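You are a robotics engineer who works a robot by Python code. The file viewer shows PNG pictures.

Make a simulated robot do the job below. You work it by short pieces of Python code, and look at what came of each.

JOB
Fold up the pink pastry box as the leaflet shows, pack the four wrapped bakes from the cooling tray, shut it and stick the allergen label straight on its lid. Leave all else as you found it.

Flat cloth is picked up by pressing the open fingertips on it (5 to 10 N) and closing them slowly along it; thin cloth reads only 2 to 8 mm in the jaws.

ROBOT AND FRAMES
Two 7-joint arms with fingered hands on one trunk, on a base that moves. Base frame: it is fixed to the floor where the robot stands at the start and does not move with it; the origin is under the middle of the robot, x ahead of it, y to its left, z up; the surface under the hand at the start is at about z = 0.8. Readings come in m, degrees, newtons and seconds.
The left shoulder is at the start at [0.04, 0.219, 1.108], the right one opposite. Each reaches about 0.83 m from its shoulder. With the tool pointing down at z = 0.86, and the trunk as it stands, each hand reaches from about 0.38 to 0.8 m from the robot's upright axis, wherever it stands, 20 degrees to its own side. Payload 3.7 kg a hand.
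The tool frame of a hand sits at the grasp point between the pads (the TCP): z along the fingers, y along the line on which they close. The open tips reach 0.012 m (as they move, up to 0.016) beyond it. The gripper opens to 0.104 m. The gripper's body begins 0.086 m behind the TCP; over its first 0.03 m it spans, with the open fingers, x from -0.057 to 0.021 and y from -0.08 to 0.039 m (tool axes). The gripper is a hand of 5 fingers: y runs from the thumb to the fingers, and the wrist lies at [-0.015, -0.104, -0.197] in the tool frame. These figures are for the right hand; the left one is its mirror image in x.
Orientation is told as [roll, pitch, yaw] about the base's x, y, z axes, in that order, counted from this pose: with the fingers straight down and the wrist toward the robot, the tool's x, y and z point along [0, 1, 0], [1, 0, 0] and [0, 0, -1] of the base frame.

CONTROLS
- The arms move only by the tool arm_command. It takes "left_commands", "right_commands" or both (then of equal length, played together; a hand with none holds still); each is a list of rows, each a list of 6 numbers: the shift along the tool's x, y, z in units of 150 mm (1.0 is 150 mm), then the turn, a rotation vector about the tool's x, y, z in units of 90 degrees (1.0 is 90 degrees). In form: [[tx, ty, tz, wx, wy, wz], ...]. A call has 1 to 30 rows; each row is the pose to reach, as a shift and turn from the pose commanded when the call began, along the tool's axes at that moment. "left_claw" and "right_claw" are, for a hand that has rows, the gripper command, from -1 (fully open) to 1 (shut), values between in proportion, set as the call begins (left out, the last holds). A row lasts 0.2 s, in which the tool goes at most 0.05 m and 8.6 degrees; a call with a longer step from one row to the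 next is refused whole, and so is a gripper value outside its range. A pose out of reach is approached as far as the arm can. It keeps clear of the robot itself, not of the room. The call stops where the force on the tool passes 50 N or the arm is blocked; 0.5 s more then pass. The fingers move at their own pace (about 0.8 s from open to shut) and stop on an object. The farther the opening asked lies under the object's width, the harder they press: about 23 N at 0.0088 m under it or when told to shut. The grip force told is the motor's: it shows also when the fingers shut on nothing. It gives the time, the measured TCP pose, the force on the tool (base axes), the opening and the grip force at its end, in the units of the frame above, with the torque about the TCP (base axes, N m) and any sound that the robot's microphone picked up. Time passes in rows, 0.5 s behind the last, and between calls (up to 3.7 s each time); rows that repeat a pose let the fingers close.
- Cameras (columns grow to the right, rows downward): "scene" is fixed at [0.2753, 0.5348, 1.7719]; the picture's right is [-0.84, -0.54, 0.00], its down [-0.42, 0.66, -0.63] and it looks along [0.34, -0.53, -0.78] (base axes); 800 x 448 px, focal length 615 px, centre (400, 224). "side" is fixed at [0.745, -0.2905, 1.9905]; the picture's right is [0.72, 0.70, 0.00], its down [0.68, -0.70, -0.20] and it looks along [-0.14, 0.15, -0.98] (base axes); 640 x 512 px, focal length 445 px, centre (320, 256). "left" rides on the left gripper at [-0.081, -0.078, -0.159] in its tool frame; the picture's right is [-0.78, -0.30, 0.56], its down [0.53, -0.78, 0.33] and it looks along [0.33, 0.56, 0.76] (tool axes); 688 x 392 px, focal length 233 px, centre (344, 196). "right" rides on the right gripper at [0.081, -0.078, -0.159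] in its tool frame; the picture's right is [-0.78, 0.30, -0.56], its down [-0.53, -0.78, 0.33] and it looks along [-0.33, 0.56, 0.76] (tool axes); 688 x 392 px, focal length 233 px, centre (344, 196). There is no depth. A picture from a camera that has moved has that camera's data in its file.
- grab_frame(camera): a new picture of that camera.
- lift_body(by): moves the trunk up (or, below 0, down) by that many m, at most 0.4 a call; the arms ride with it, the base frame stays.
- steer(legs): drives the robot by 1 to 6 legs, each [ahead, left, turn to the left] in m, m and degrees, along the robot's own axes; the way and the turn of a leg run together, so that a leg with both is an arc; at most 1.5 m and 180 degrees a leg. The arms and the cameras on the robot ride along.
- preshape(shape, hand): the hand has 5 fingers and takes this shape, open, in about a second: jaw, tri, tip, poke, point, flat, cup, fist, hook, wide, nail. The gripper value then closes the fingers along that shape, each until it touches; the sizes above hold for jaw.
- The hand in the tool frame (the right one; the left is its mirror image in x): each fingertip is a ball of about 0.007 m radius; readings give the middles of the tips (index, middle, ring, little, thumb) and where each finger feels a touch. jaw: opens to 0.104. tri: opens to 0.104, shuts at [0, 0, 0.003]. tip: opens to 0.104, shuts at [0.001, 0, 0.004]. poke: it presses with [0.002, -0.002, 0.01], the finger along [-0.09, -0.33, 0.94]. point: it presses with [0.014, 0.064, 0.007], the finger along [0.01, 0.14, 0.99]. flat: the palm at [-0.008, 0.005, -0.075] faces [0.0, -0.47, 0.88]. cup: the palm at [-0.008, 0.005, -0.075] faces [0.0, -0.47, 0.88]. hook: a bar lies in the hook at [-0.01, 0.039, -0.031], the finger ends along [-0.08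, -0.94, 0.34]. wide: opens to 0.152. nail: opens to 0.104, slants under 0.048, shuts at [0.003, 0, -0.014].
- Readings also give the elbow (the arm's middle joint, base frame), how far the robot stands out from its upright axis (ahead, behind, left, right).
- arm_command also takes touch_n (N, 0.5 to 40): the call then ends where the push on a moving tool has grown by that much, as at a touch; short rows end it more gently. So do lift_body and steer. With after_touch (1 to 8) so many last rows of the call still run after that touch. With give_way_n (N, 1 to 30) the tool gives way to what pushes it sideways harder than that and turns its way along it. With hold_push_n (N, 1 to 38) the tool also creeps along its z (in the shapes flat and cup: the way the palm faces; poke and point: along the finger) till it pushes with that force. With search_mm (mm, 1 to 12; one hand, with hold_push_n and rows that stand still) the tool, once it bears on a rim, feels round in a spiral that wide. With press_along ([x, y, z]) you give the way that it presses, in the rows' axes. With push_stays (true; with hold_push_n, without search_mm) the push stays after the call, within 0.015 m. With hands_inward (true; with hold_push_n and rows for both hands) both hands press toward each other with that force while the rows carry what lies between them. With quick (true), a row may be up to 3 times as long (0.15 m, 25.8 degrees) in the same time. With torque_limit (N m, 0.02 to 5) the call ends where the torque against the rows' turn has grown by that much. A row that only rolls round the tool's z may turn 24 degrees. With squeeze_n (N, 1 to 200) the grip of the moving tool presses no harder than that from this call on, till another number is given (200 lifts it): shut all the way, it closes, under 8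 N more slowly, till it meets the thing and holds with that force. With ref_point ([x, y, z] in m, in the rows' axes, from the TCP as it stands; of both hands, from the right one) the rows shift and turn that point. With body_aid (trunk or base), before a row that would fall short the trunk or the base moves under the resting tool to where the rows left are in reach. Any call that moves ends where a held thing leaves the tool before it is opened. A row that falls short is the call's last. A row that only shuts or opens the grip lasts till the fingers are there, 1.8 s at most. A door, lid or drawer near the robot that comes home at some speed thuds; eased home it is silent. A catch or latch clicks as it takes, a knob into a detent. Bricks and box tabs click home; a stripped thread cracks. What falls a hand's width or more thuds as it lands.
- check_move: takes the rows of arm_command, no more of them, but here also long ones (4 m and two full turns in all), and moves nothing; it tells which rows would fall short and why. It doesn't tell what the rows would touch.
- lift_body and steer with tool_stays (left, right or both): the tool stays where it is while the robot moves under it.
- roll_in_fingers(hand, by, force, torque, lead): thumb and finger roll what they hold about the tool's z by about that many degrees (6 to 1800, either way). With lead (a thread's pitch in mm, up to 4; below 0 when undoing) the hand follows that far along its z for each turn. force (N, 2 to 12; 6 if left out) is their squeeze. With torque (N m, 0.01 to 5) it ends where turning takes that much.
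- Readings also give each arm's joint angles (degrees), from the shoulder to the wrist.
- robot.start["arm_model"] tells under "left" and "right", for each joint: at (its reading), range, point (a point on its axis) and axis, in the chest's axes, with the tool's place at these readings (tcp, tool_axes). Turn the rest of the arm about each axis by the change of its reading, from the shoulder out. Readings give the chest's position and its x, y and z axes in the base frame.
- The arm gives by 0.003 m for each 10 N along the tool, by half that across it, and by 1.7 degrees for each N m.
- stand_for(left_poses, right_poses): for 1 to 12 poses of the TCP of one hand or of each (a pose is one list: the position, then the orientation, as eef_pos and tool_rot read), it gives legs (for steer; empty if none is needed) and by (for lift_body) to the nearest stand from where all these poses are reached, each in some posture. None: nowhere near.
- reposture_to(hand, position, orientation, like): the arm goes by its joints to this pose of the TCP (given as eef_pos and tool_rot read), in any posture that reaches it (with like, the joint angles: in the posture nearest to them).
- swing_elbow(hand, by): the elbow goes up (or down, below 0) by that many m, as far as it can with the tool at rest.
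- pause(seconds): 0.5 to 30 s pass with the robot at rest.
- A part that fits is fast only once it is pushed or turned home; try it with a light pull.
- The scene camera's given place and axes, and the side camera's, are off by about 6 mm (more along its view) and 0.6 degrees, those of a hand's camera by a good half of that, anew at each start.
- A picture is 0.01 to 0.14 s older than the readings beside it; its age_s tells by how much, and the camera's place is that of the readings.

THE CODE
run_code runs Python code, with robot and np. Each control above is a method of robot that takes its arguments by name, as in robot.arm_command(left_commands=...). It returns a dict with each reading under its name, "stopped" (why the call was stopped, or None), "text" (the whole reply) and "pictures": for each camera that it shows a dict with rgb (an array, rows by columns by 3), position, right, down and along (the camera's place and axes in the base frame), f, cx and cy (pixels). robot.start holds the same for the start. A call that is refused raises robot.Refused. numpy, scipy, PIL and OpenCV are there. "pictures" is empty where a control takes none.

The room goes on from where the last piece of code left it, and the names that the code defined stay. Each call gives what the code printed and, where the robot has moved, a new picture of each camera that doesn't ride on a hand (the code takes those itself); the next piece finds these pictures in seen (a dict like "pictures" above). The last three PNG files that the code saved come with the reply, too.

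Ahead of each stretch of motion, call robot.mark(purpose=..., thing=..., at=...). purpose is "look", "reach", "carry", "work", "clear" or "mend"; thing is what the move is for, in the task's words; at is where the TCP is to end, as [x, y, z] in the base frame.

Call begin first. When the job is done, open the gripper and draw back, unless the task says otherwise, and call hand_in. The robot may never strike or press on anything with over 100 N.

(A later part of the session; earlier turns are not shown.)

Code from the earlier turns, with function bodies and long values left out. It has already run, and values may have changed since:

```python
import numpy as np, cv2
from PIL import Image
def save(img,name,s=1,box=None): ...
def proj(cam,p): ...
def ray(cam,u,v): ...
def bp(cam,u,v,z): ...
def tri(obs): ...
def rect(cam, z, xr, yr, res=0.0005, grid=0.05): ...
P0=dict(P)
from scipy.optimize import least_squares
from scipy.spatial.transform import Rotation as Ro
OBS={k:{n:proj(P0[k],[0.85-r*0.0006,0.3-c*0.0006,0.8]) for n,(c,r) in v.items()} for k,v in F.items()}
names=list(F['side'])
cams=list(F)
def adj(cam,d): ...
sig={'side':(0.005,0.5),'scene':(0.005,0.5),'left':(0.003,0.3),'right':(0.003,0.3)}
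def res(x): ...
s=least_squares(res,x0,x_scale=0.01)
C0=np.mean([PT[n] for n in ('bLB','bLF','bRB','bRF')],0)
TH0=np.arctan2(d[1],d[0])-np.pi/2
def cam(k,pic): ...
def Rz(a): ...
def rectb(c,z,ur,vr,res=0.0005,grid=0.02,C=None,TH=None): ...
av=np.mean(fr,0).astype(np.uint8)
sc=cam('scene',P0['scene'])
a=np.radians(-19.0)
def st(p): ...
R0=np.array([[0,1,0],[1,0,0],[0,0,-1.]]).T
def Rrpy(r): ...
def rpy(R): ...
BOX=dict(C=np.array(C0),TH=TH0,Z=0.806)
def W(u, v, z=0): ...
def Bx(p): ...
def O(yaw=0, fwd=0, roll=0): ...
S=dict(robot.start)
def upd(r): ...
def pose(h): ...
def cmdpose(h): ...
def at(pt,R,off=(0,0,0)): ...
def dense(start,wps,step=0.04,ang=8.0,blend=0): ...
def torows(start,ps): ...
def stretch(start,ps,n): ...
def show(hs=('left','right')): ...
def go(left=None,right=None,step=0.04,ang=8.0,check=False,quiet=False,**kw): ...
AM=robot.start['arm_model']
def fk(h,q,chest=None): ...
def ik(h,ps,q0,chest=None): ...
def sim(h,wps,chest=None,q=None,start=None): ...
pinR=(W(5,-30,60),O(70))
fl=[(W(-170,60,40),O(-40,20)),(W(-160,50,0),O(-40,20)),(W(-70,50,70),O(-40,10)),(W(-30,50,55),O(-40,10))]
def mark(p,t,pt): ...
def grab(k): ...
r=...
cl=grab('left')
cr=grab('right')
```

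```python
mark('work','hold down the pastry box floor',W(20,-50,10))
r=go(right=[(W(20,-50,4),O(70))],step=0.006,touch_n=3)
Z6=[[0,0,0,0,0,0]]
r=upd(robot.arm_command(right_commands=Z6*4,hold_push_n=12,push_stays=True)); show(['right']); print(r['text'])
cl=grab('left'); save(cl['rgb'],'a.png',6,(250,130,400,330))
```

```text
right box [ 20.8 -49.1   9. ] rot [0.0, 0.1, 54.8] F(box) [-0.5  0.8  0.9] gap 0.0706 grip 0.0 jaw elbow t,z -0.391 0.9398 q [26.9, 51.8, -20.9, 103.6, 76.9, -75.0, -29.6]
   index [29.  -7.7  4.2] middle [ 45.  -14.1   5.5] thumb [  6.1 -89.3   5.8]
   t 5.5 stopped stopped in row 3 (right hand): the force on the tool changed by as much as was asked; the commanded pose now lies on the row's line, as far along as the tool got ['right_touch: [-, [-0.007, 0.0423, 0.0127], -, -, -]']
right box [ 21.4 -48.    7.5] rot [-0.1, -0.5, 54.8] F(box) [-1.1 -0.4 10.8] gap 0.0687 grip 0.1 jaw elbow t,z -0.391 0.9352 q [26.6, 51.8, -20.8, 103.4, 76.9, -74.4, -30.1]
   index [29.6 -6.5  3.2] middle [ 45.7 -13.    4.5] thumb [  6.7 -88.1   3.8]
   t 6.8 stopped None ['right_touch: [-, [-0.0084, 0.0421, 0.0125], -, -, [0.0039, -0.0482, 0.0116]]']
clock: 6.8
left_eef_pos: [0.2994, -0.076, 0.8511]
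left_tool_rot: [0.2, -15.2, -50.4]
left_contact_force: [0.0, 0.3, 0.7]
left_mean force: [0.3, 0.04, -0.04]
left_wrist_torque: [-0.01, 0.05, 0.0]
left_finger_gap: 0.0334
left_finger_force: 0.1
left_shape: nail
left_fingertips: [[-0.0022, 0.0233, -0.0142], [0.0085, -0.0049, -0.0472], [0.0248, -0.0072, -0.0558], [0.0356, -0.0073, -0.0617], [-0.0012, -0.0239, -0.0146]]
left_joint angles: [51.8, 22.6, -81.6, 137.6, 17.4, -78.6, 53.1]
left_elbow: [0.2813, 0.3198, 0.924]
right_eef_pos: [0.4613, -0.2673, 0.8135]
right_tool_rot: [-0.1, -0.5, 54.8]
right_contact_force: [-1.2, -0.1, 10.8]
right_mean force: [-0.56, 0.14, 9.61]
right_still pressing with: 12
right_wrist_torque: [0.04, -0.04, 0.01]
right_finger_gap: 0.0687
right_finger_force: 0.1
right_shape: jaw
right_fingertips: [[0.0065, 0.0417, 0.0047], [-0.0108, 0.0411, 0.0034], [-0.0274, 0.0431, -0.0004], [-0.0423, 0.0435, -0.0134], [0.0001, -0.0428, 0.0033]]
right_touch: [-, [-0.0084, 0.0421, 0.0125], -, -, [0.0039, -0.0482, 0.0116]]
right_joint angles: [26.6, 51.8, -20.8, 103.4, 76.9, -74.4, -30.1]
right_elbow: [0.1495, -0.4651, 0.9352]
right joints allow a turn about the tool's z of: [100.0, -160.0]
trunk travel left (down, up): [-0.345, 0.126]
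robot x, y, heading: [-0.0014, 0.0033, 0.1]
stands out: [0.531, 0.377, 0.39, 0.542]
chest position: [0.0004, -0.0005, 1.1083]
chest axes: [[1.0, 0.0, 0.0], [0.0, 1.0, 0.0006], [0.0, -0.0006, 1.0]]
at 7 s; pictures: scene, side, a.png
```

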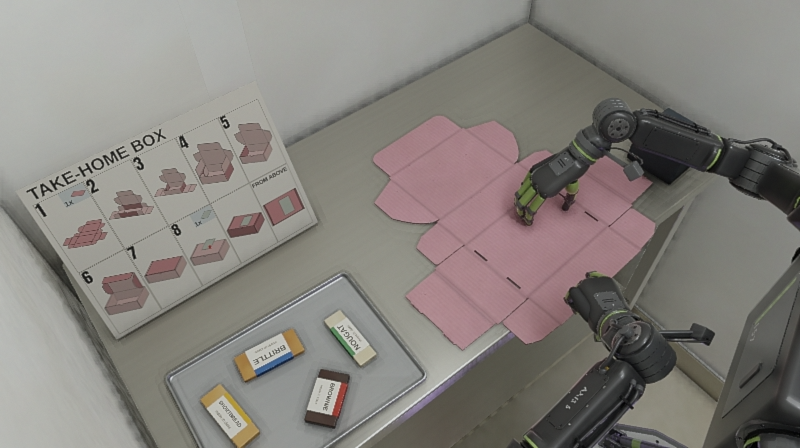

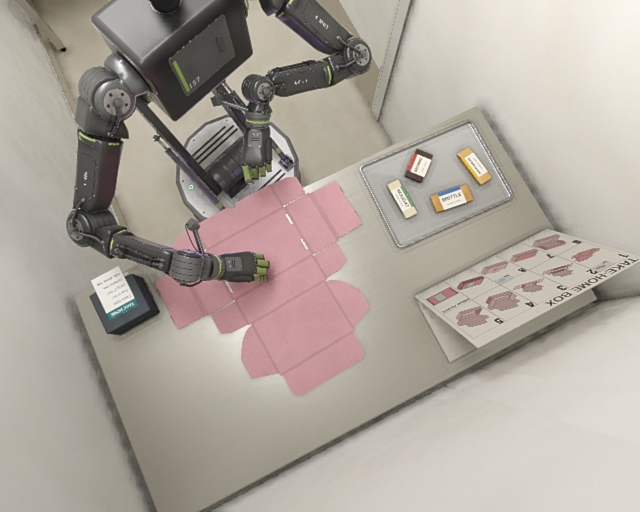

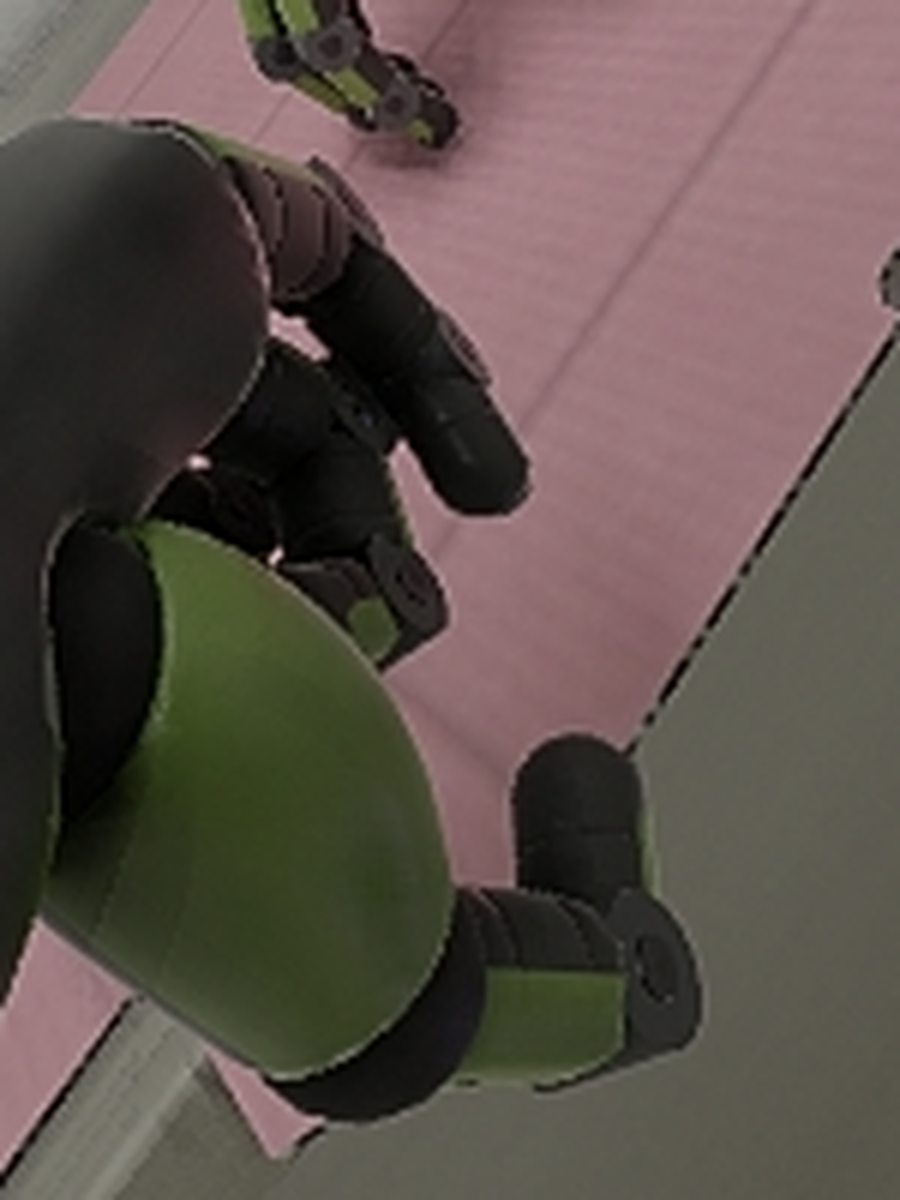

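```python
P1={k:robot.grab_frame(camera=k)['pictures'][k] for k in('left','right','scene','side')}
save(rectb(cam('left',P1['left']),0.802,(-0.2,0.2),(-0.32,0.32)),'a.png')
save(rectb(cam('right',P1['right']),0.802,(-0.2,0.2),(-0.32,0.32)),'b.png')
save(rectb(cam('scene',P1['scene']),0.802,(-0.2,0.42),(-0.32,0.32)),'c.png')
```

```text
at 7 s; pictures: a.png, b.png, c.png
```

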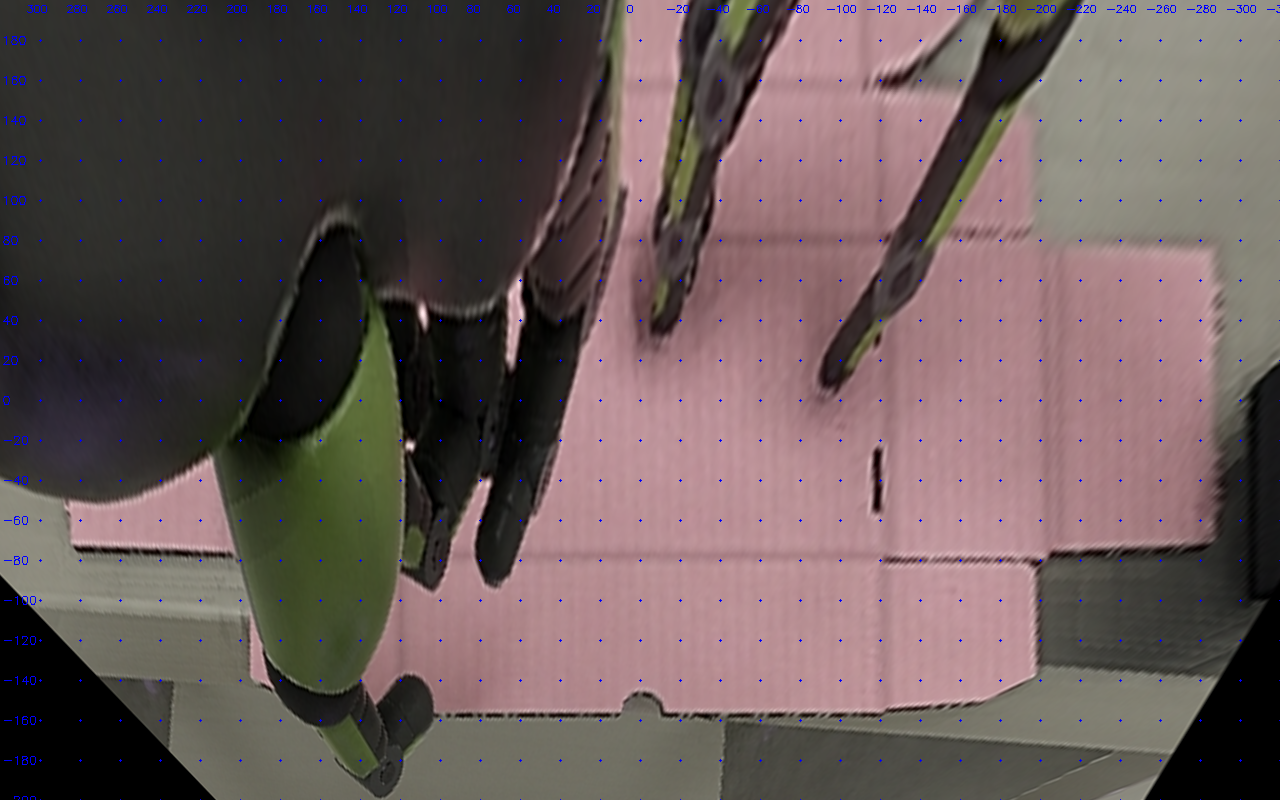

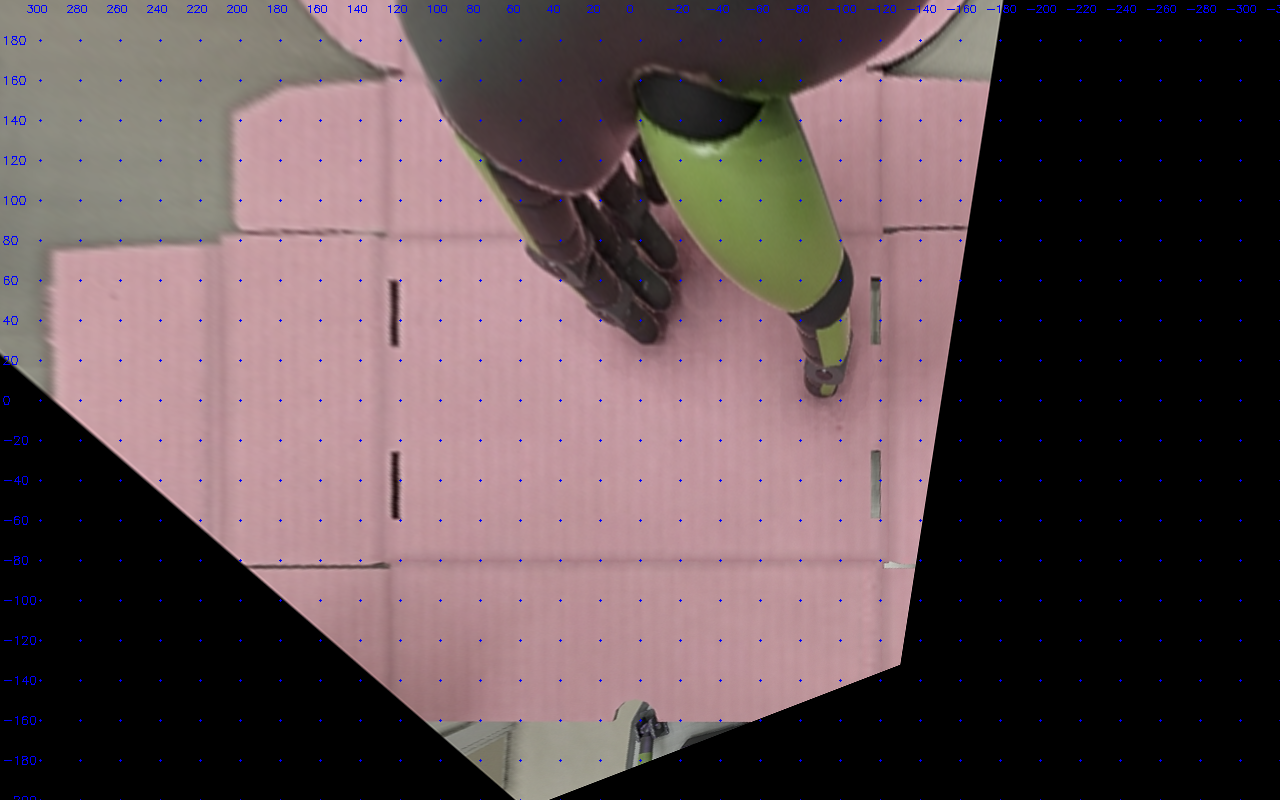

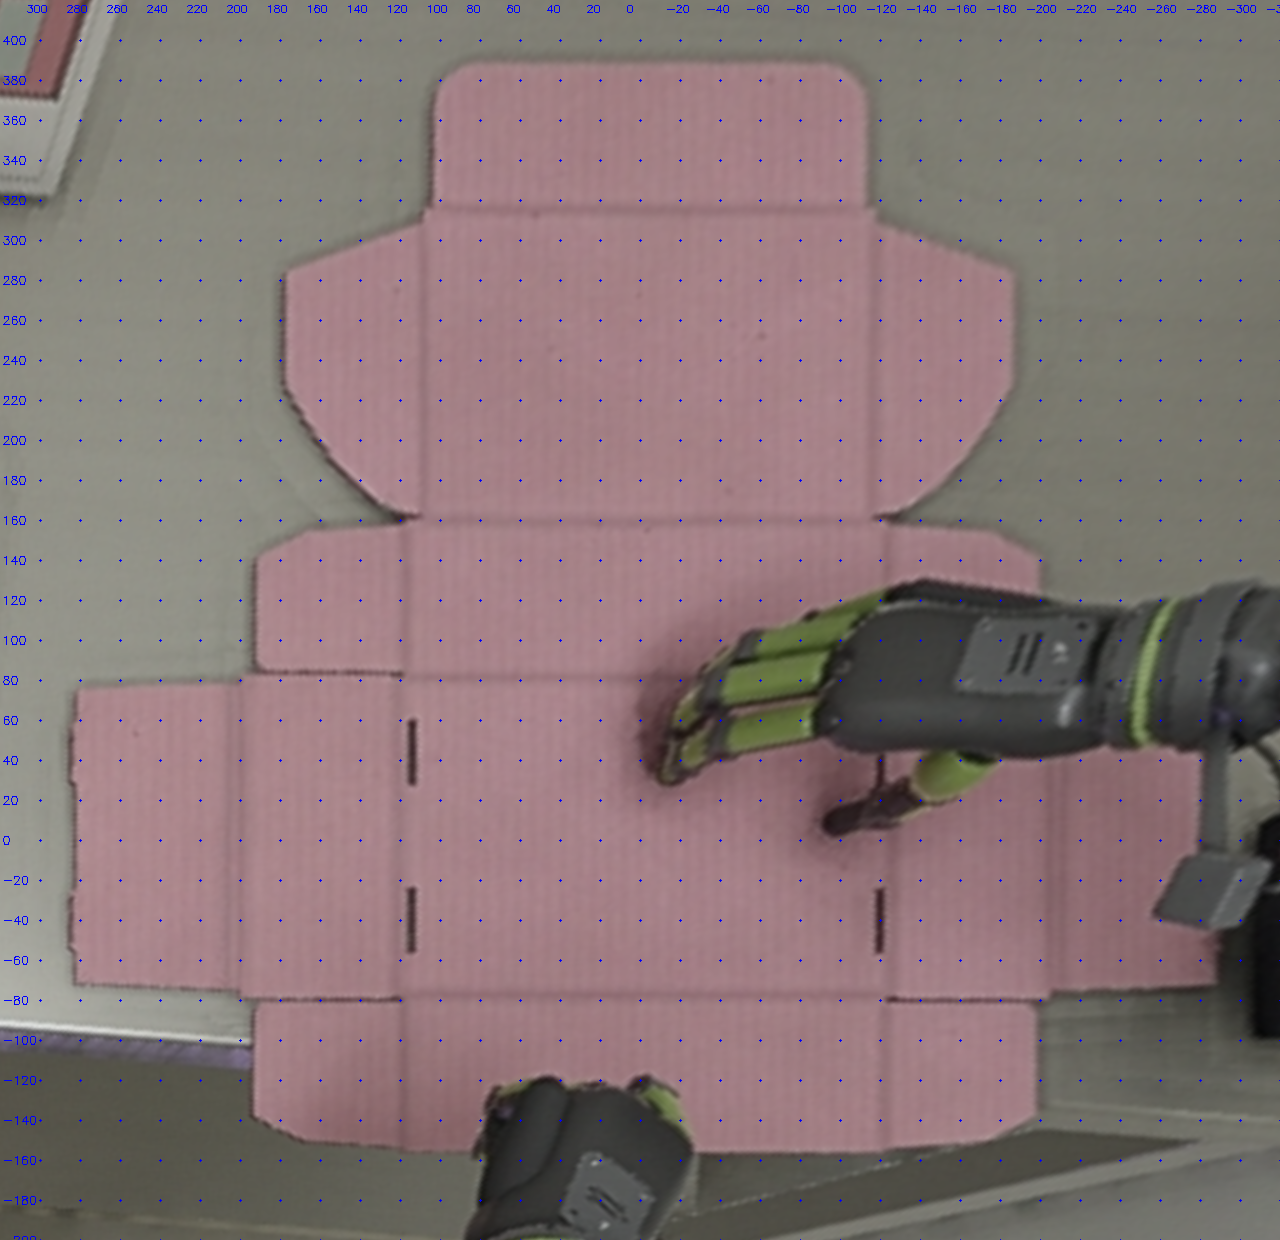

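```python
F1={'left':(200,dict(sRF=(877,481),bRF=(885,560),notch=(642,692))),
'right':(200,dict(sLB=(394,313),sLF=(395,485),sRB=(875,311),sRF=(875,485),bLB=(384,235),bLF=(388,566),bRB=(884,231),bRF=(884,564),iw=(52,250),eLB=(233,112),notch=(637,701))),
'scene':(420,dict(sLB=(412,752),sLF=(411,920),sRF=(880,920),bLB=(405,676),bLF=(402,999),bRF=(887,999),iw=(78,688),eLB=(256,560),w1=(286,272),w2=(283,386),dot=(762,336),lL=(425,208),lR=(876,210)))}
VIEWS=[(k,P0[k],OBS[k]) for k in cams]
for k,(top,v) in F1.items():
    VIEWS.append((k,P1[k],{n:proj(cam(k,P1[k]),W(top-r*0.5,320-c*0.5,-4)) for n,(c,r) in v.items()}))
nv=len(VIEWS)
def res2(x):
    z=x[0]; D=x[1:25].reshape(4,6); E=x[25:25+6*nv].reshape(nv,6); pts=x[25+6*nv:].reshape(-1,2); r=[(z-0.802)/0.0007]
    for j,(k,pic,ob) in enumerate(VIEWS):
        c=adj(pic,D[cams.index(k)]+E[j]*(k in('left','right')))
        for n,uv in ob.items(): r+=list((proj(c,[*pts[names.index(n)],z])-uv)/0.6)
        r+=list(E[j,:3]/0.0007)+list(E[j,3:]/np.radians(0.15))
    for i,k in enumerate(cams): r+=list(D[i,:3]/sig[k][0])+list(D[i,3:]/np.radians(sig[k][1]))
    return np.array(r)
x0=np.concatenate([[0.802],s.x[1:25],np.zeros(6*nv),s.x[25:]])
s2=least_squares(res2,x0,x_scale=0.01)
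print(s2.x[0],np.round(s2.x[1:25].reshape(4,6)*[1000,1000,1000,57.3,57.3,57.3],2),np.sqrt(np.mean(s2.fun**2)))
print(np.round(s2.x[25:25+6*nv].reshape(nv,6)*[1000,1000,1000,57.3,57.3,57.3],2))
PT={n:s2.x[25+6*nv+2*i:27+6*nv+2*i] for i,n in enumerate(names)}
CD={k:s2.x[1:25].reshape(4,6)[i] for i,k in enumerate(cams)}
Cold=C0.copy()
C0=np.mean([PT[n] for n in ('bLB','bLF','bRB','bRF','sLB','sLF','sRB','sRF')],0)
d=(PT['sLB']-PT['sRB'])+(PT['sLF']-PT['sRF'])+(PT['bLB']-PT['bRB'])+(PT['bLF']-PT['bRF'])
TH0=np.arctan2(d[1],d[0])-np.pi/2
BOX.update(C=C0.copy(),TH=TH0,Z=0.802); print(Cold,C0,np.degrees(TH0))
for n in names: print(n,np.round(Bx([*PT[n],0.802]),1))
show()
```

```text
0.8022194770252759 [[ 0.82  0.26 -2.2  -0.13  0.39 -0.1 ]
 [ 0.67  1.52  3.07 -0.32 -0.3   0.3 ]
 [ 1.53  0.92  1.63 -0.16  0.01 -0.19]
 [ 0.27 -0.84  1.23 -0.81 -0.82  0.14]] 0.44871413560680956
[[-0.    0.   -0.    0.   -0.    0.  ]
 [ 0.19  0.11 -0.32  0.05 -0.04 -0.04]
 [ 0.22  0.09  0.11 -0.06  0.04 -0.02]
 [-0.    0.    0.   -0.    0.    0.  ]
 [-0.13 -0.04 -0.02  0.02 -0.04 -0.03]
 [-0.16 -0.02  0.49 -0.13 -0.03  0.11]
 [-0.    0.    0.   -0.   -0.   -0.  ]]
[ 0.4531988  -0.21537927] [ 0.45360742 -0.21619146] -15.044275933092102
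sLB [ 42. 117.   0.]
sLF [-41.5 117.    0. ]
sRB [  42.3 -117.     0. ]
sRF [ -42.3 -116.7    0. ]
bLB [ 80.5 120.8   0. ]
bLF [-80.9 121.    0. ]
bRB [  81.1 -121.4    0. ]
bRF [ -81.1 -120.7    0. ]
notch [-147.5    0.7    0. ]
w1 [281.1 180.8   0. ]
w2 [225.2 180.7   0. ]
iw [ 73.4 283.7   0. ]
dot [248.8 -55.8   0. ]
lL [312.1 112.4   0. ]
lR [ 312.5 -113.2    0. ]
eLB [139.4 194.9   0. ]
left box [-185.3   95.4   49.1] rot [0.2, -15.2, -50.4] F(box) [-0.1  0.3  0.7] gap 0.0334 grip 0.1 nail elbow t,z 0.394 0.924 q [51.8, 22.6, -81.6, 137.6, 17.4, -78.6, 53.1]
   index [-171.3   82.7   68.9] middle [-194.4  112.1   93.4] thumb [-208.   109.9   56.9]
right box [ 20.7 -47.4  11.5] rot [-0.1, -0.5, 54.8] F(box) [-1.1 -0.4 10.8] gap 0.0687 grip 0.1 jaw elbow t,z -0.391 0.9352 q [26.6, 51.8, -20.8, 103.4, 76.9, -74.4, -30.1]
   index [29.  -5.9  7.2] middle [ 45.  -12.5   8.5] thumb [  5.9 -87.5   7.8]
   t 6.8 stopped None ['right_touch: [-, [-0.0084, 0.0421, 0.0125], -, -, [0.0039, -0.0482, 0.0116]]']
at 7 s; pictures: none, as the robot has not moved
```

```python
def toolpt(h,c,u,v,x):
    p,R=pose(h); o=R.T@(c['position']-p); d=R.T@ray(c,u,v); return o+d*(x-o[0])/d[0]
cl=cam('left',P1['left'])
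for n,(u,v) in dict(tIP=(360,290.8),ttip=(346,262.5),tMCP=(319,298),iDIP=(250+425/6,130+375/6),itip=(250+478/6,130+470/6),iPIP=(250+320/6,130+235/6)).items(): print(n,np.round(toolpt('left',cl,u,v,-0.0015)*1000,1))
TH_L=np.array([-0.0012,-0.0299,-0.0146])
def fw(al,rho=64,v=85):
    a=np.radians(al); return W(-79-rho*np.cos(a)-9*np.sin(a),v,-1+rho*np.sin(a)-9*np.cos(a))
wp=[at(W(-182,95,0),O(-38,25),TH_L),at(W(-170,90,-14),O(-38,26),TH_L),at(W(-147,85,-14),O(-38,26),TH_L)]
arc=[at(fw(al),O(-38,26-al*0.12),TH_L) for al in range(10,121,10)]
go(left=wp+arc,step=0.02,check=True); sim('left',wp+arc[-1:])
```

```text
tIP [ -1.5 -43.3  -4.9]
ttip [ -1.5 -23.1 -11.6]
tMCP [ -1.5 -48.  -51.5]
iDIP [ -1.5  40.2 -16.2]
itip [-1.5 25.7 -9.9]
iPIP [ -1.5  58.4 -32.8]
19 rows: every row is in reach
left fingertips at the last pose, as now bent (base frame): [[0.454, -0.163, 0.871], [0.443, -0.129, 0.898], [0.453, -0.116, 0.906], [0.46, -0.107, 0.912], [0.427, -0.125, 0.862]]
left [ 43.  25. -86. 127.   0. -57.  53.] err 0.0 elbow [0.24 0.34 0.9 ] t 0.40
left [ 42.  25. -86. 123.  -2. -53.  53.] err 0.0 elbow [0.24 0.33 0.89] t 0.39
left [ 45.  23. -85. 119.   1. -51.  53.] err 0.0 elbow [0.25 0.32 0.9 ] t 0.39
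left [ 67.  12. -80. 101.  40. -58.  39.] err 0.0 elbow [0.33 0.27 0.99] t 0.36
at 7 s; pictures: scene, side
```

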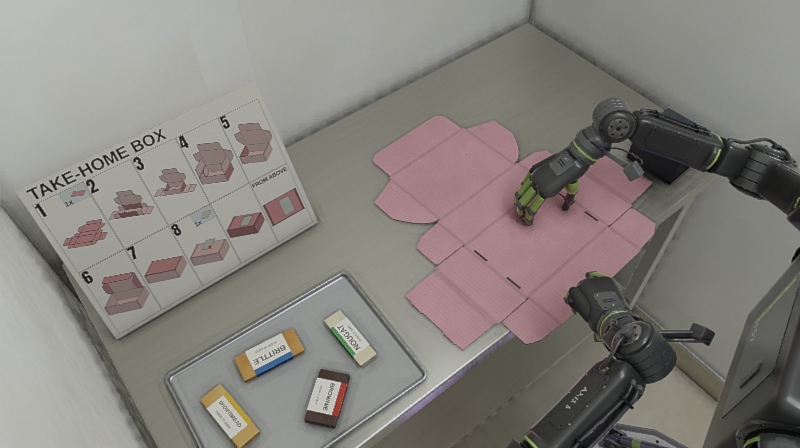

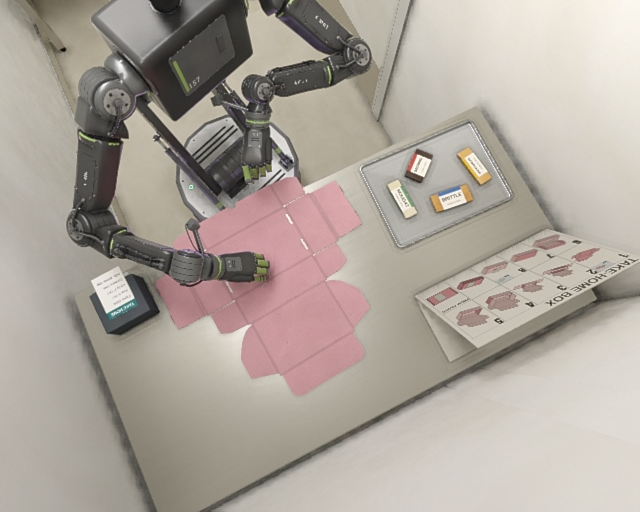

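```python
wp=[at(W(-182,95,0),O(-38,25),TH_L),at(W(-170,90,-14),O(-38,26),TH_L),at(W(-148,85,-14),O(-38,26),TH_L)]
mark('reach','pink pastry box front wall',wp[-1][0])
r=go(left=wp,step=0.02,left_claw=0.12); print(S['left_fingertips'])
cl=grab('left'); save(cl['rgb'],'a.png',2)
ok=(not r['stopped']) and np.linalg.norm(S['left_contact_force'])<2
if ok:
    arc=[at(fw(al,68-al*0.03),O(-38,26-al*0.12),TH_L) for al in range(10,121,10)]
    mark('work','fold up the front wall',arc[-1][0])
    r=go(left=arc+arc[-1:]*2,step=0.02); print(S.get('left_mean force'),S.get('left_touch'))
    cl=grab('left'); save(cl['rgb'],'b.png',2); cr=grab('right'); save(cr['rgb'],'c.png',2)
```

```text
left box [-120.3   63.   -13. ] rot [-0.2, -25.9, -52.8] F(box) [ 0.8 -0.1 -0.6] gap 0.0455 grip 0.0 nail elbow t,z 0.39 0.8914 q [44.5, 22.8, -85.1, 119.5, 1.1, -51.2, 52.9]
   index [-103.6   49.7   12.6] middle [-134.8   85.2   27.3] thumb [-147.5   83.6  -13.2]
   t 8.7 stopped None ['right_touch: [-, [-0.0092, 0.0424, 0.0118], -, -, [0.0039, -0.0487, 0.0109]]']
[[-0.0004, 0.0304, -0.0137], [0.0085, -0.0049, -0.0472], [0.0248, -0.0072, -0.0558], [0.0356, -0.0073, -0.0617], [-0.0004, -0.0308, -0.0147]]
left box [-28.3  67.6  52.2] rot [0.1, -11.9, -53.4] F(box) [-3.7  1.2  0.8] gap 0.0448 grip 0.1 nail elbow t,z 0.362 0.9838 q [66.7, 12.6, -79.7, 102.4, 40.1, -58.6, 38.5]
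   index [-7.5 50.5 71.9] middle [-34.5  83.2  97.4] thumb [-55.6  86.3  60.2]
   t 11.7 stopped None ['left_touch: [-, -, -, -, [0.002, -0.0256, -0.0099]]', 'right_touch: [[0.0088, 0.0421, 0.012], [-0.0063, 0.0406, 0.012], -, -, [0.0025, -0.0411, 0.0106]]']
[-3.52, 2.34, 0.64] [None, None, None, None, [0.002, -0.0256, -0.0099]]
at 12 s; pictures: scene, side, a.png, b.png, c.png
```

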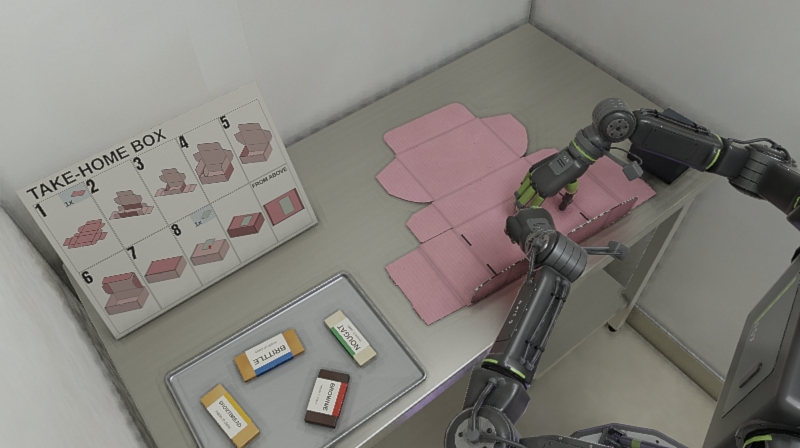

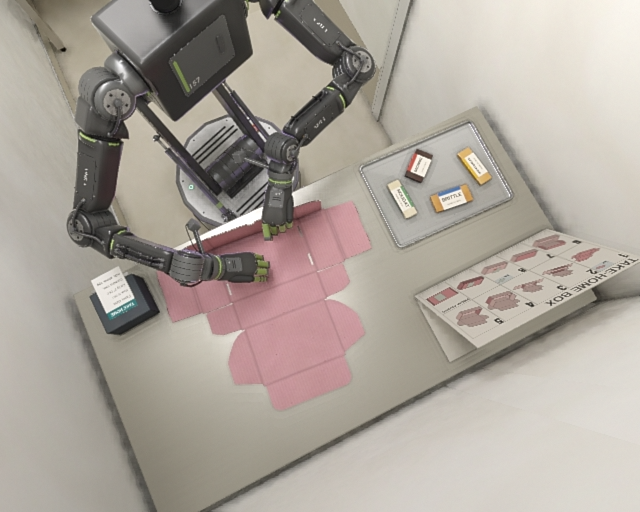

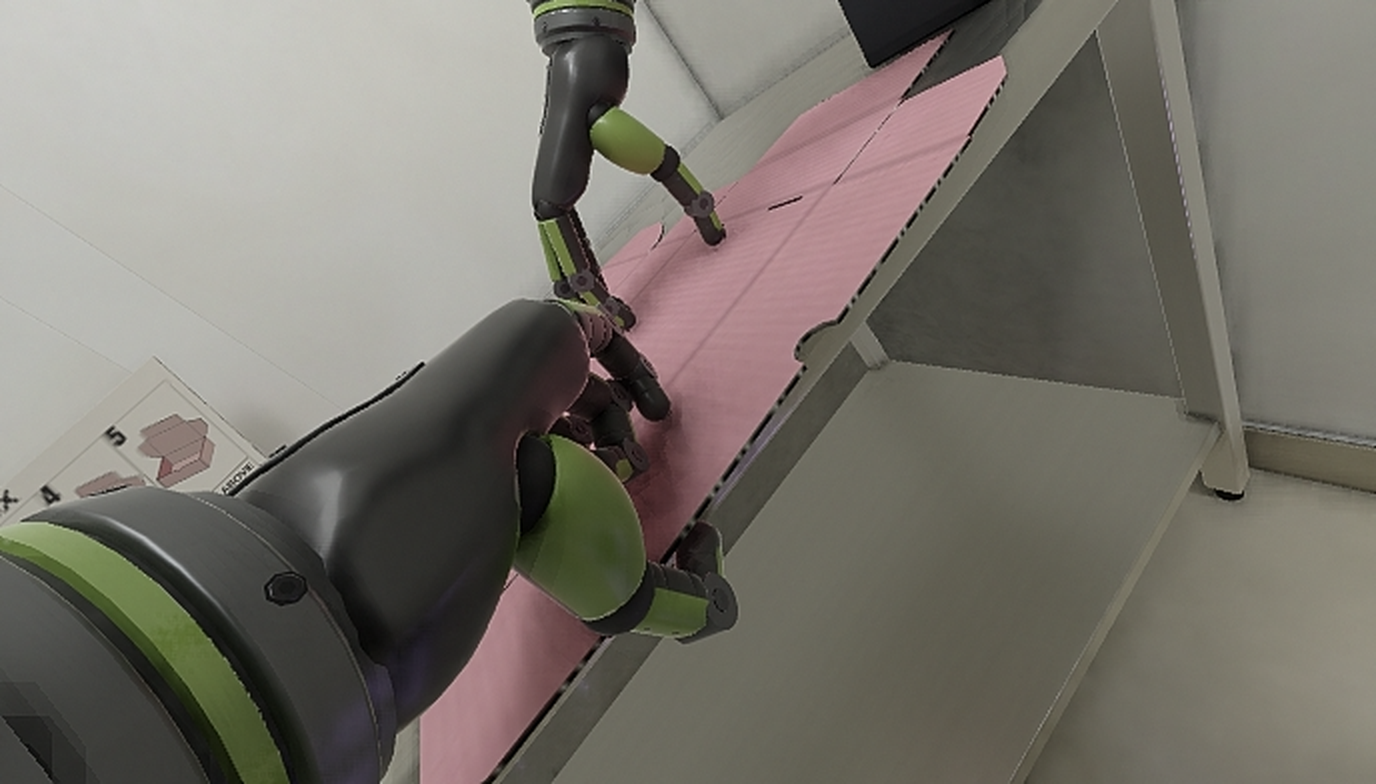

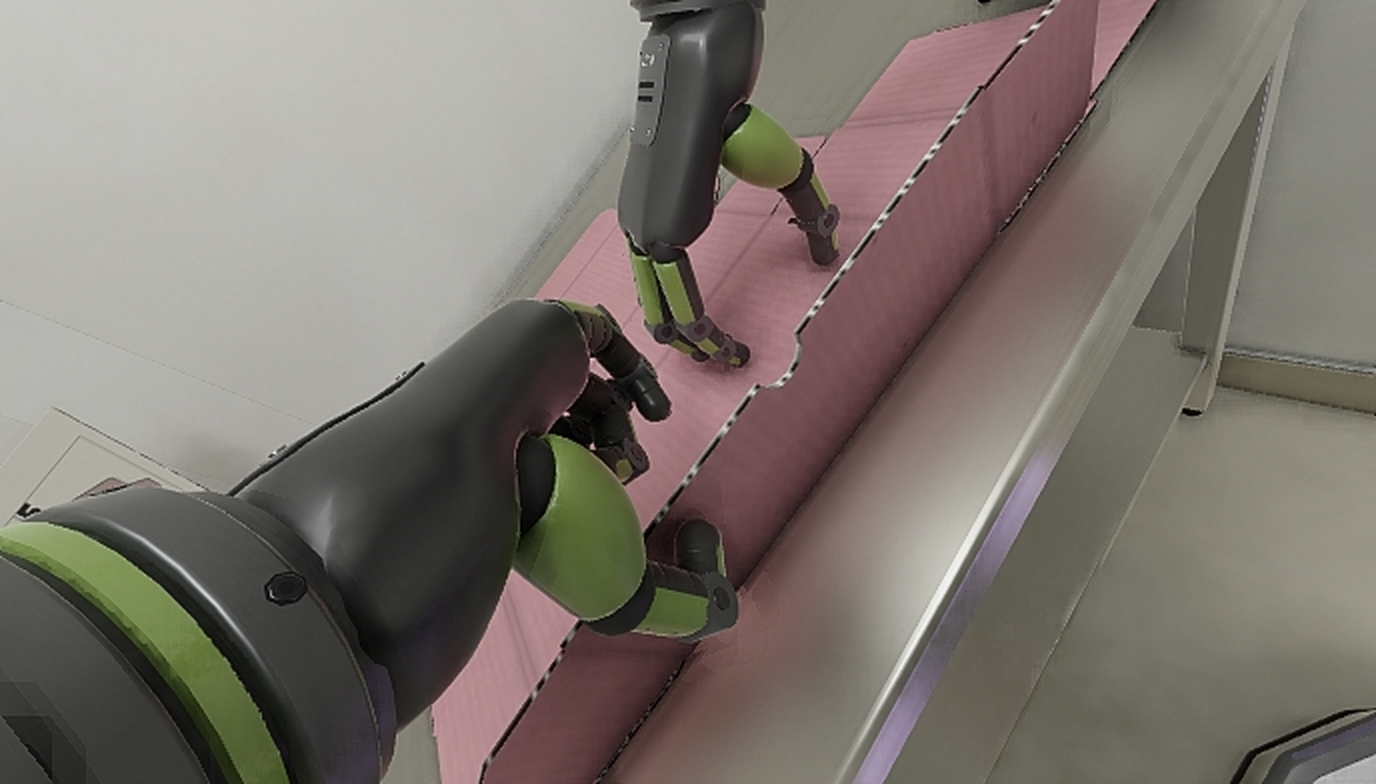

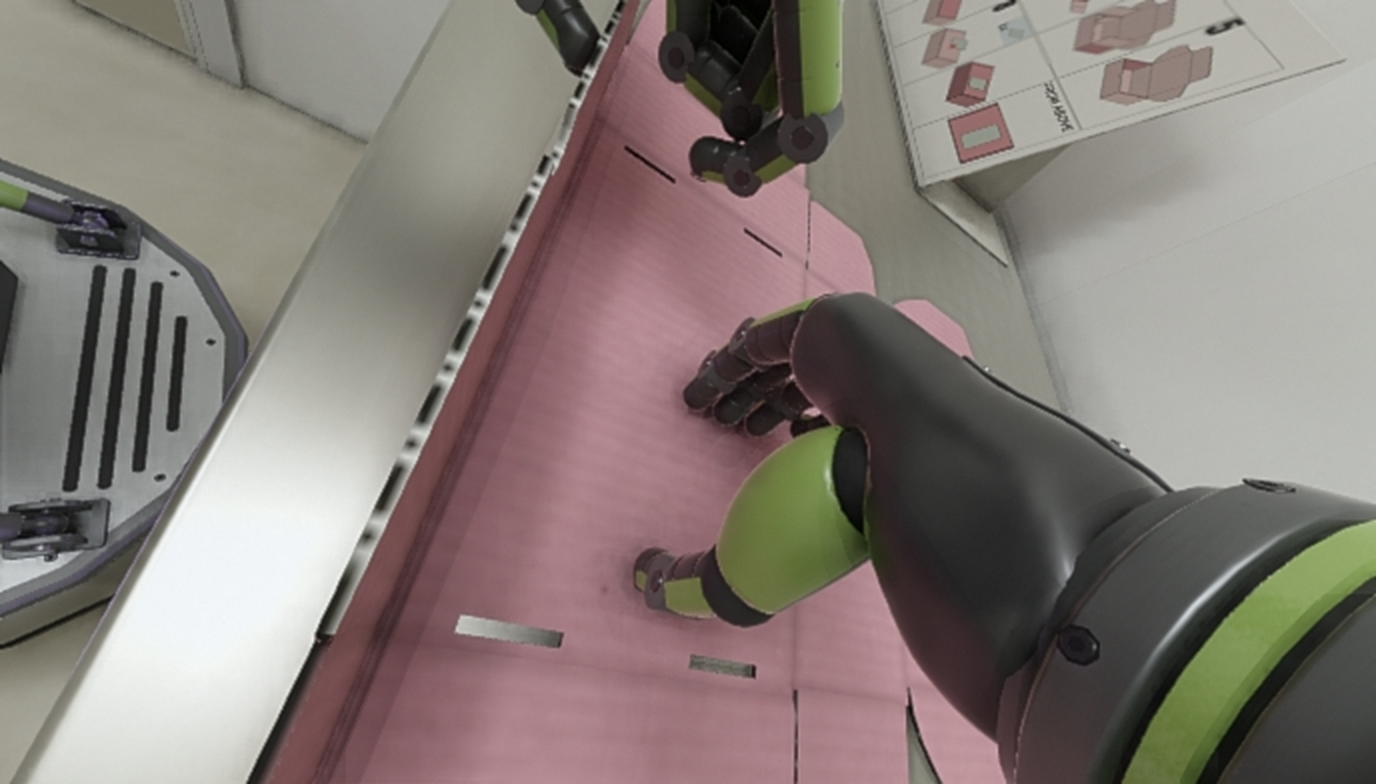

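```python
def mir(P,su=1,sv=1): return [(su*u,sv*v) for u,v in P]
EAR=[(82,120),(82,191),(86,195),(139,195),(152,170),(155,120)]
WING=[(160,112),(163,128),(171,143),(185,157),(203,169),(225,181),(281,181),(305,112)]
PAN={'base':(None,None,[(-79,-123.5),(-79,123.5),(79,123.5),(79,-123.5)]),
'F':('base',((-79,0),(0,1)),[(-79,-120),(-79,120),(-157,120),(-157,11),(-150,8),(-147,0),(-150,-8),(-157,-11),(-157,-120)]),
'B':('base',((79,0),(0,-1)),[(79,-120),(79,120),(157,120),(157,-120)]),
'lid':('B',((157,0),(0,-1)),[(157,-112.5),(157,112.5),(312,112.5),(312,-112.5)]),
'tuck':('lid',((311,0),(0,-1)),[(311,107),(370,107),(381,102),(385,92),(385,-92),(381,-102),(370,-107),(311,-107)])}
for sv,nm in((1,'L'),(-1,'R')):
    PAN['eF'+nm]=('F',((0,120*sv),(sv,0)),mir(EAR,-1,sv)); PAN['eB'+nm]=('B',((0,120*sv),(sv,0)),mir(EAR,1,sv))
    PAN['w'+nm]=('lid',((0,112*sv),(sv,0)),mir(WING,1,sv))
    PAN['s'+nm]=('base',((0,123.5*sv),(sv,0)),mir([(-80,123.5),(80,123.5),(80,201),(-80,201)],1,sv))
    PAN['t'+nm]=('s'+nm,((0,201*sv),(sv,0)),mir([(-77,201),(77,201),(77,208),(-77,208)],1,sv))
    PAN['i'+nm]=('t'+nm,((0,208*sv),(sv,0)),mir([(-76.5,208),(76.5,208),(73.5,284),(-73.5,284)],1,sv))
ANG={k:0.0 for k in PAN if k!='base'}
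def ptf(A=None):
    A=ANG if A is None else A; T={'base':np.eye(4)}
    for k,(par,hg,_) in PAN.items():
        if par is None: continue
        p=np.array([*hg[0],0.]); R=Ro.from_rotvec(np.array([*hg[1],0.])*np.radians(A[k])).as_matrix()
        M=np.eye(4); M[:3,:3]=R; M[:3,3]=p-R@p; T[k]=T[par]@M
    return T
def PB(k,u,v,n=0,**ch):  # point of a panel (flat coords, n along inner normal) in box mm
    return (ptf({**ANG,**ch})[k]@[u,v,n,1])[:3]
def polys(st_):
    T=ptf(st_); Rw=Rz(np.radians(st_['th']))@Ro.from_euler('xy',[st_.get('rx',0),st_.get('ry',0)],degrees=True).as_matrix(); o=np.array([st_['x'],st_['y'],802+st_.get('dz',0)])
    return {k:((np.c_[np.array(P),np.zeros(len(P)),np.ones(len(P))]@T[k].T)[:,:3]@Rw.T+o)/1000 for k,(_,_,P) in PAN.items()},T,Rw,o
def state(): return dict(ANG,x=BOX['C'][0]*1000,y=BOX['C'][1]*1000,th=np.degrees(BOX['TH']))
def setstate(s_):
    BOX['C']=np.array([s_['x'],s_['y']])/1000; BOX['TH']=np.radians(s_['th'])
    for k in ANG: ANG[k]=float(s_[k])
def clipz(c,P,zn=0.02):
    z=(P-c['position'])@c['along']; out=[]
    for i in range(len(P)):
        j=(i+1)%len(P)
        if z[i]>zn: out.append(P[i])
        if (z[i]>zn)!=(z[j]>zn): out.append(P[i]+(P[j]-P[i])*(zn-z[i])/(z[j]-z[i]))
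    return np.array(out)
def masks(c):
    im=cv2.GaussianBlur(np.ascontiguousarray(c['rgb']),(3,3),0.6).astype(float); r,g,b=im[...,0],im[...,1],im[...,2]
    pk=((r-g)/(r+1)>0.11)&(b>g-4)&(r>62)
    unk=((im.max(2)<78)|(g>r+8))&~pk
    unk=cv2.morphologyEx(unk.astype(np.uint8),cv2.MORPH_CLOSE,np.ones((7,7),np.uint8))
    unk=cv2.dilate(unk,np.ones((5,5),np.uint8))>0
    return pk.astype(np.float32),~unk
def render(c,PL,ss=2):
    h,w=c['rgb'].shape[:2]; m=np.zeros((h*ss,w*ss),np.uint8)
    for P in PL.values():
        Q=clipz(c,P)
        if len(Q)>2: cv2.fillPoly(m,[np.round(((proj(c,Q)+0.5)*ss-0.5)*16).astype(np.int32)],255,cv2.LINE_8,4)
    return cv2.resize(m,(w,h),interpolation=cv2.INTER_AREA).astype(np.float32)/255
def fit(CS,free,init={},pts=[],sigs=(4,1.5),commit=True,wm=1):
    s0={**dict(rx=0,ry=0,dz=0),**state(),**init}; MS={k:masks(c) for k,c in CS.items()}; x=np.array([s0[k] for k in free],float); xi=x.copy()
    for sg in sigs:
        def f(x):
            s_={**s0,**dict(zip(free,x))}; PL,T,Rw,o=polys(s_); r=[(x-xi)*0.02]
            if wm:
              for k,c in CS.items():
                r.append(wm*cv2.GaussianBlur((render(c,PL)-MS[k][0])*MS[k][1],(0,0),sg)[::2,::2].ravel())
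            for (k,pn,u,v,px,py) in pts: r.append(2*(proj(CS[k],(Rw@(T[pn]@[u,v,0,1])[:3]+o)/1000)-[px,py]))
            return np.concatenate(r)
        for it in range(8):
            r0=f(x); J=np.stack([(f(x+np.eye(len(x))[i]*(h:=0.3 if free[i] in('th','rx','ry') else 1.0))-f(x-np.eye(len(x))[i]*h))/(2*h) for i in range(len(x))],1)
            dx=-np.linalg.solve(J.T@J+1e-3*np.eye(len(x)),J.T@r0); dx=np.clip(dx,-10,10)
            for al in(1,0.5,0.2):
                if (f(x+al*dx)**2).sum()<(r0**2).sum(): x=x+al*dx; break
            else: break
            if abs(dx).max()<0.15: break
    s_={**s0,**dict(zip(free,x))}; print({k:round(float(s_[k]),1) for k in free})
    if pts: print('pt res',np.round(f(x)[-2*len(pts):]/2,1))
    if commit: setstate(s_)
    return s_
def over(c,s_=None,sc_=2,box=None,draw=True):
    h,w=c['rgb'].shape[:2]; x0,y0,x1,y1=box or (0,0,w,h)
    im=np.array(Image.fromarray(c['rgb'][y0:y1,x0:x1]).resize((int((x1-x0)*sc_),int((y1-y0)*sc_)),Image.LANCZOS))
    if draw:
      for P in polys(s_ or state())[0].values():
        Q=clipz(c,P)
        if len(Q)>2: cv2.polylines(im,[np.round(((proj(c,Q)+0.5-[x0,y0])*sc_-0.5)*16).astype(np.int32)],True,(0,255,255),1,cv2.LINE_AA,4)
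    return im
def allc(): return {k:grab(k) for k in('scene','side','left','right')}
def sheet(CS,s_=None,draw=True,name='o.png'):
    a=over(CS['scene'],s_,2,(356,40,700,370),draw); b=over(CS['side'],s_,3,(150,180,379,400),draw)
    top=np.zeros((660,1376,3),np.uint8); top[:,:688]=a; top[:,688:688+687]=b
    save(np.vstack([top,np.hstack([over(CS['left'],s_,1,None,draw),over(CS['right'],s_,1,None,draw)])]),name)
import time; t0=time.time()
CS=allc(); fit(CS,['x','y','th','F'],dict(x=465,y=-222,th=-24,F=105,)); print(time.time()-t0); sheet(CS); show()
```

```text
{'x': 478.6, 'y': -219.6, 'th': -25.2, 'F': 85.0}
5.38219690322876
left box [-63.8  53.9  52.2] rot [0.1, -11.9, -53.4] F(box) [-3.9  0.5  0.8] gap 0.0448 grip 0.1 nail elbow t,z 0.362 0.9838 q [66.7, 12.6, -79.7, 102.4, 40.1, -58.6, 38.5]
   index [-40.3  40.8  71.9] middle [-72.6  68.2  97.4] thumb [-94.   67.6  60.2]
right box [  5.3 -51.6  12.8] rot [-0.2, -0.4, 54.5] F(box) [ 2.4  1.2 13.3] gap 0.0629 grip 0.5 jaw elbow t,z -0.39 0.9354 q [26.7, 51.7, -20.8, 103.4, 76.8, -74.4, -30.0]
   index [  6.6 -11.6   9.1] middle [ 23.4 -13.7  10.2] thumb [ -0.4 -89.3  10.5]
   t 11.7 stopped None ['left_touch: [-, -, -, -, [0.002, -0.0256, -0.0099]]', 'right_touch: [[0.0088, 0.0421, 0.012], [-0.0063, 0.0406, 0.012], -, -, [0.0025, -0.0411, 0.0106]]']
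at 12 s; pictures: o.png
```

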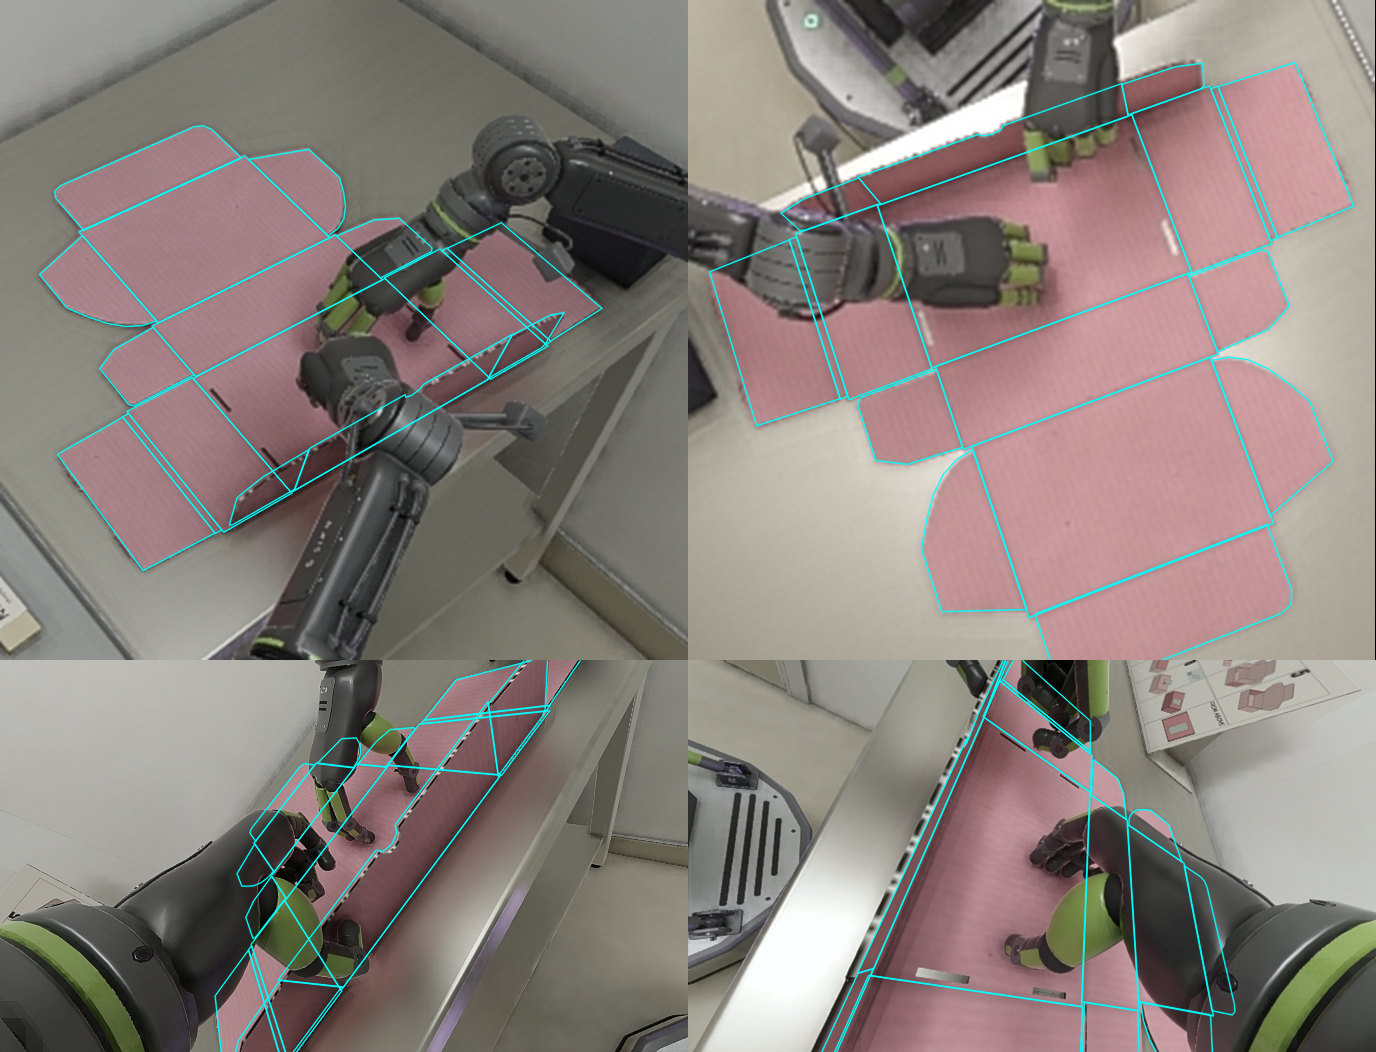

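```python
mark('work','hold down the pastry box floor',pose('right')[0])
r=upd(robot.arm_command(right_commands=Z6*4,hold_push_n=26,push_stays=True)); show(['right']); print(S['right_fingertips'])
TH_L=np.array(S['left_fingertips'][4])
arc=[at(fw(al,65,62),O(-30,12),TH_L) for al in (95,105,113,120)]
mark('work','fold up the front wall',arc[-1][0])
r=go(left=arc+arc[-1:]*2,step=0.02); print(S.get('left_mean force'),S.get('left_touch'))
CS=allc(); fit(CS,['x','y','th','F'],dict(F=118)); sheet(CS,name='a.png')
back=[at(fw(al,66,62),O(-30,12),TH_L) for al in (105,90,75,62)]
mark('clear','front wall',back[-1][0])
r=go(left=back,step=0.02)
CS=allc(); fit(CS,['x','y','th','F'],dict(F=90)); sheet(CS,name='b.png')
```

```text
right box [  5.3 -50.4  13.3] rot [-0.5, -0.1, 54.6] F(box) [ 1.2  1.8 25.7] gap 0.0658 grip 0.4 jaw elbow t,z -0.39 0.9388 q [27.2, 51.5, -21.2, 103.1, 76.3, -74.6, -29.9]
   index [  6.7 -10.1   9.3] middle [ 23.9 -10.8  10.4] thumb [  0.4 -88.    9.9]
   t 12.7 stopped None ['left_touch: [-, -, -, -, [0.0021, -0.026, -0.0135]]', 'right_touch: [[0.0099, 0.0427, 0.0104], [-0.0071, 0.0416, 0.0122], -, -, [0.0017, -0.0429, 0.0114]]']
[[0.0058, 0.0399, 0.004], [-0.0113, 0.0423, 0.0031], [-0.0274, 0.0431, -0.0004], [-0.0423, 0.0435, -0.0134], [-0.0018, -0.0379, 0.0033]]
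left box [-26.5  48.1  49.2] rot [0.1, -11.6, -54.9] F(box) [-4.5 -0.1  0.9] gap 0.0456 grip 0.0 nail elbow t,z 0.342 0.9966 q [69.3, 7.9, -80.4, 90.8, 46.0, -53.2, 31.8]
   index [-3.2 34.3 68.7] middle [-34.7  62.5  94.5] thumb [-55.6  63.6  58.3]
   t 14.0 stopped None ['left_touch: [-, -, -, -, [0.0021, -0.0264, -0.0056]]', 'right_touch: [[0.0096, 0.0428, 0.011], [-0.0074, 0.0417, 0.012], -, -, [0.0017, -0.0436, 0.0118]]']
[-4.22, 2.24, 0.69] [None, None, None, None, [0.0021, -0.0264, -0.0056]]
{'x': 477.9, 'y': -220.2, 'th': -25.0, 'F': 122.5}
left box [-87.   45.2  42.1] rot [0.1, -12.2, -54.9] F(box) [ 0.2  0.3 -0.8] gap 0.0452 grip 0.0 nail elbow t,z 0.365 0.979 q [65.0, 13.3, -81.0, 106.2, 37.6, -59.1, 40.2]
   index [-64.   31.4  61.9] middle [-95.6  59.8  87.2] thumb [-115.3   60.    49.9]
   t 16.0 stopped None ['right_touch: [[0.0096, 0.0433, 0.0115], [-0.0066, 0.042, 0.0119], -, -, [0.0012, -0.0434, 0.0109]]']
{'x': 478.6, 'y': -219.9, 'th': -25.2, 'F': 78.7}
at 16 s; pictures: scene, side, a.png, b.png
```

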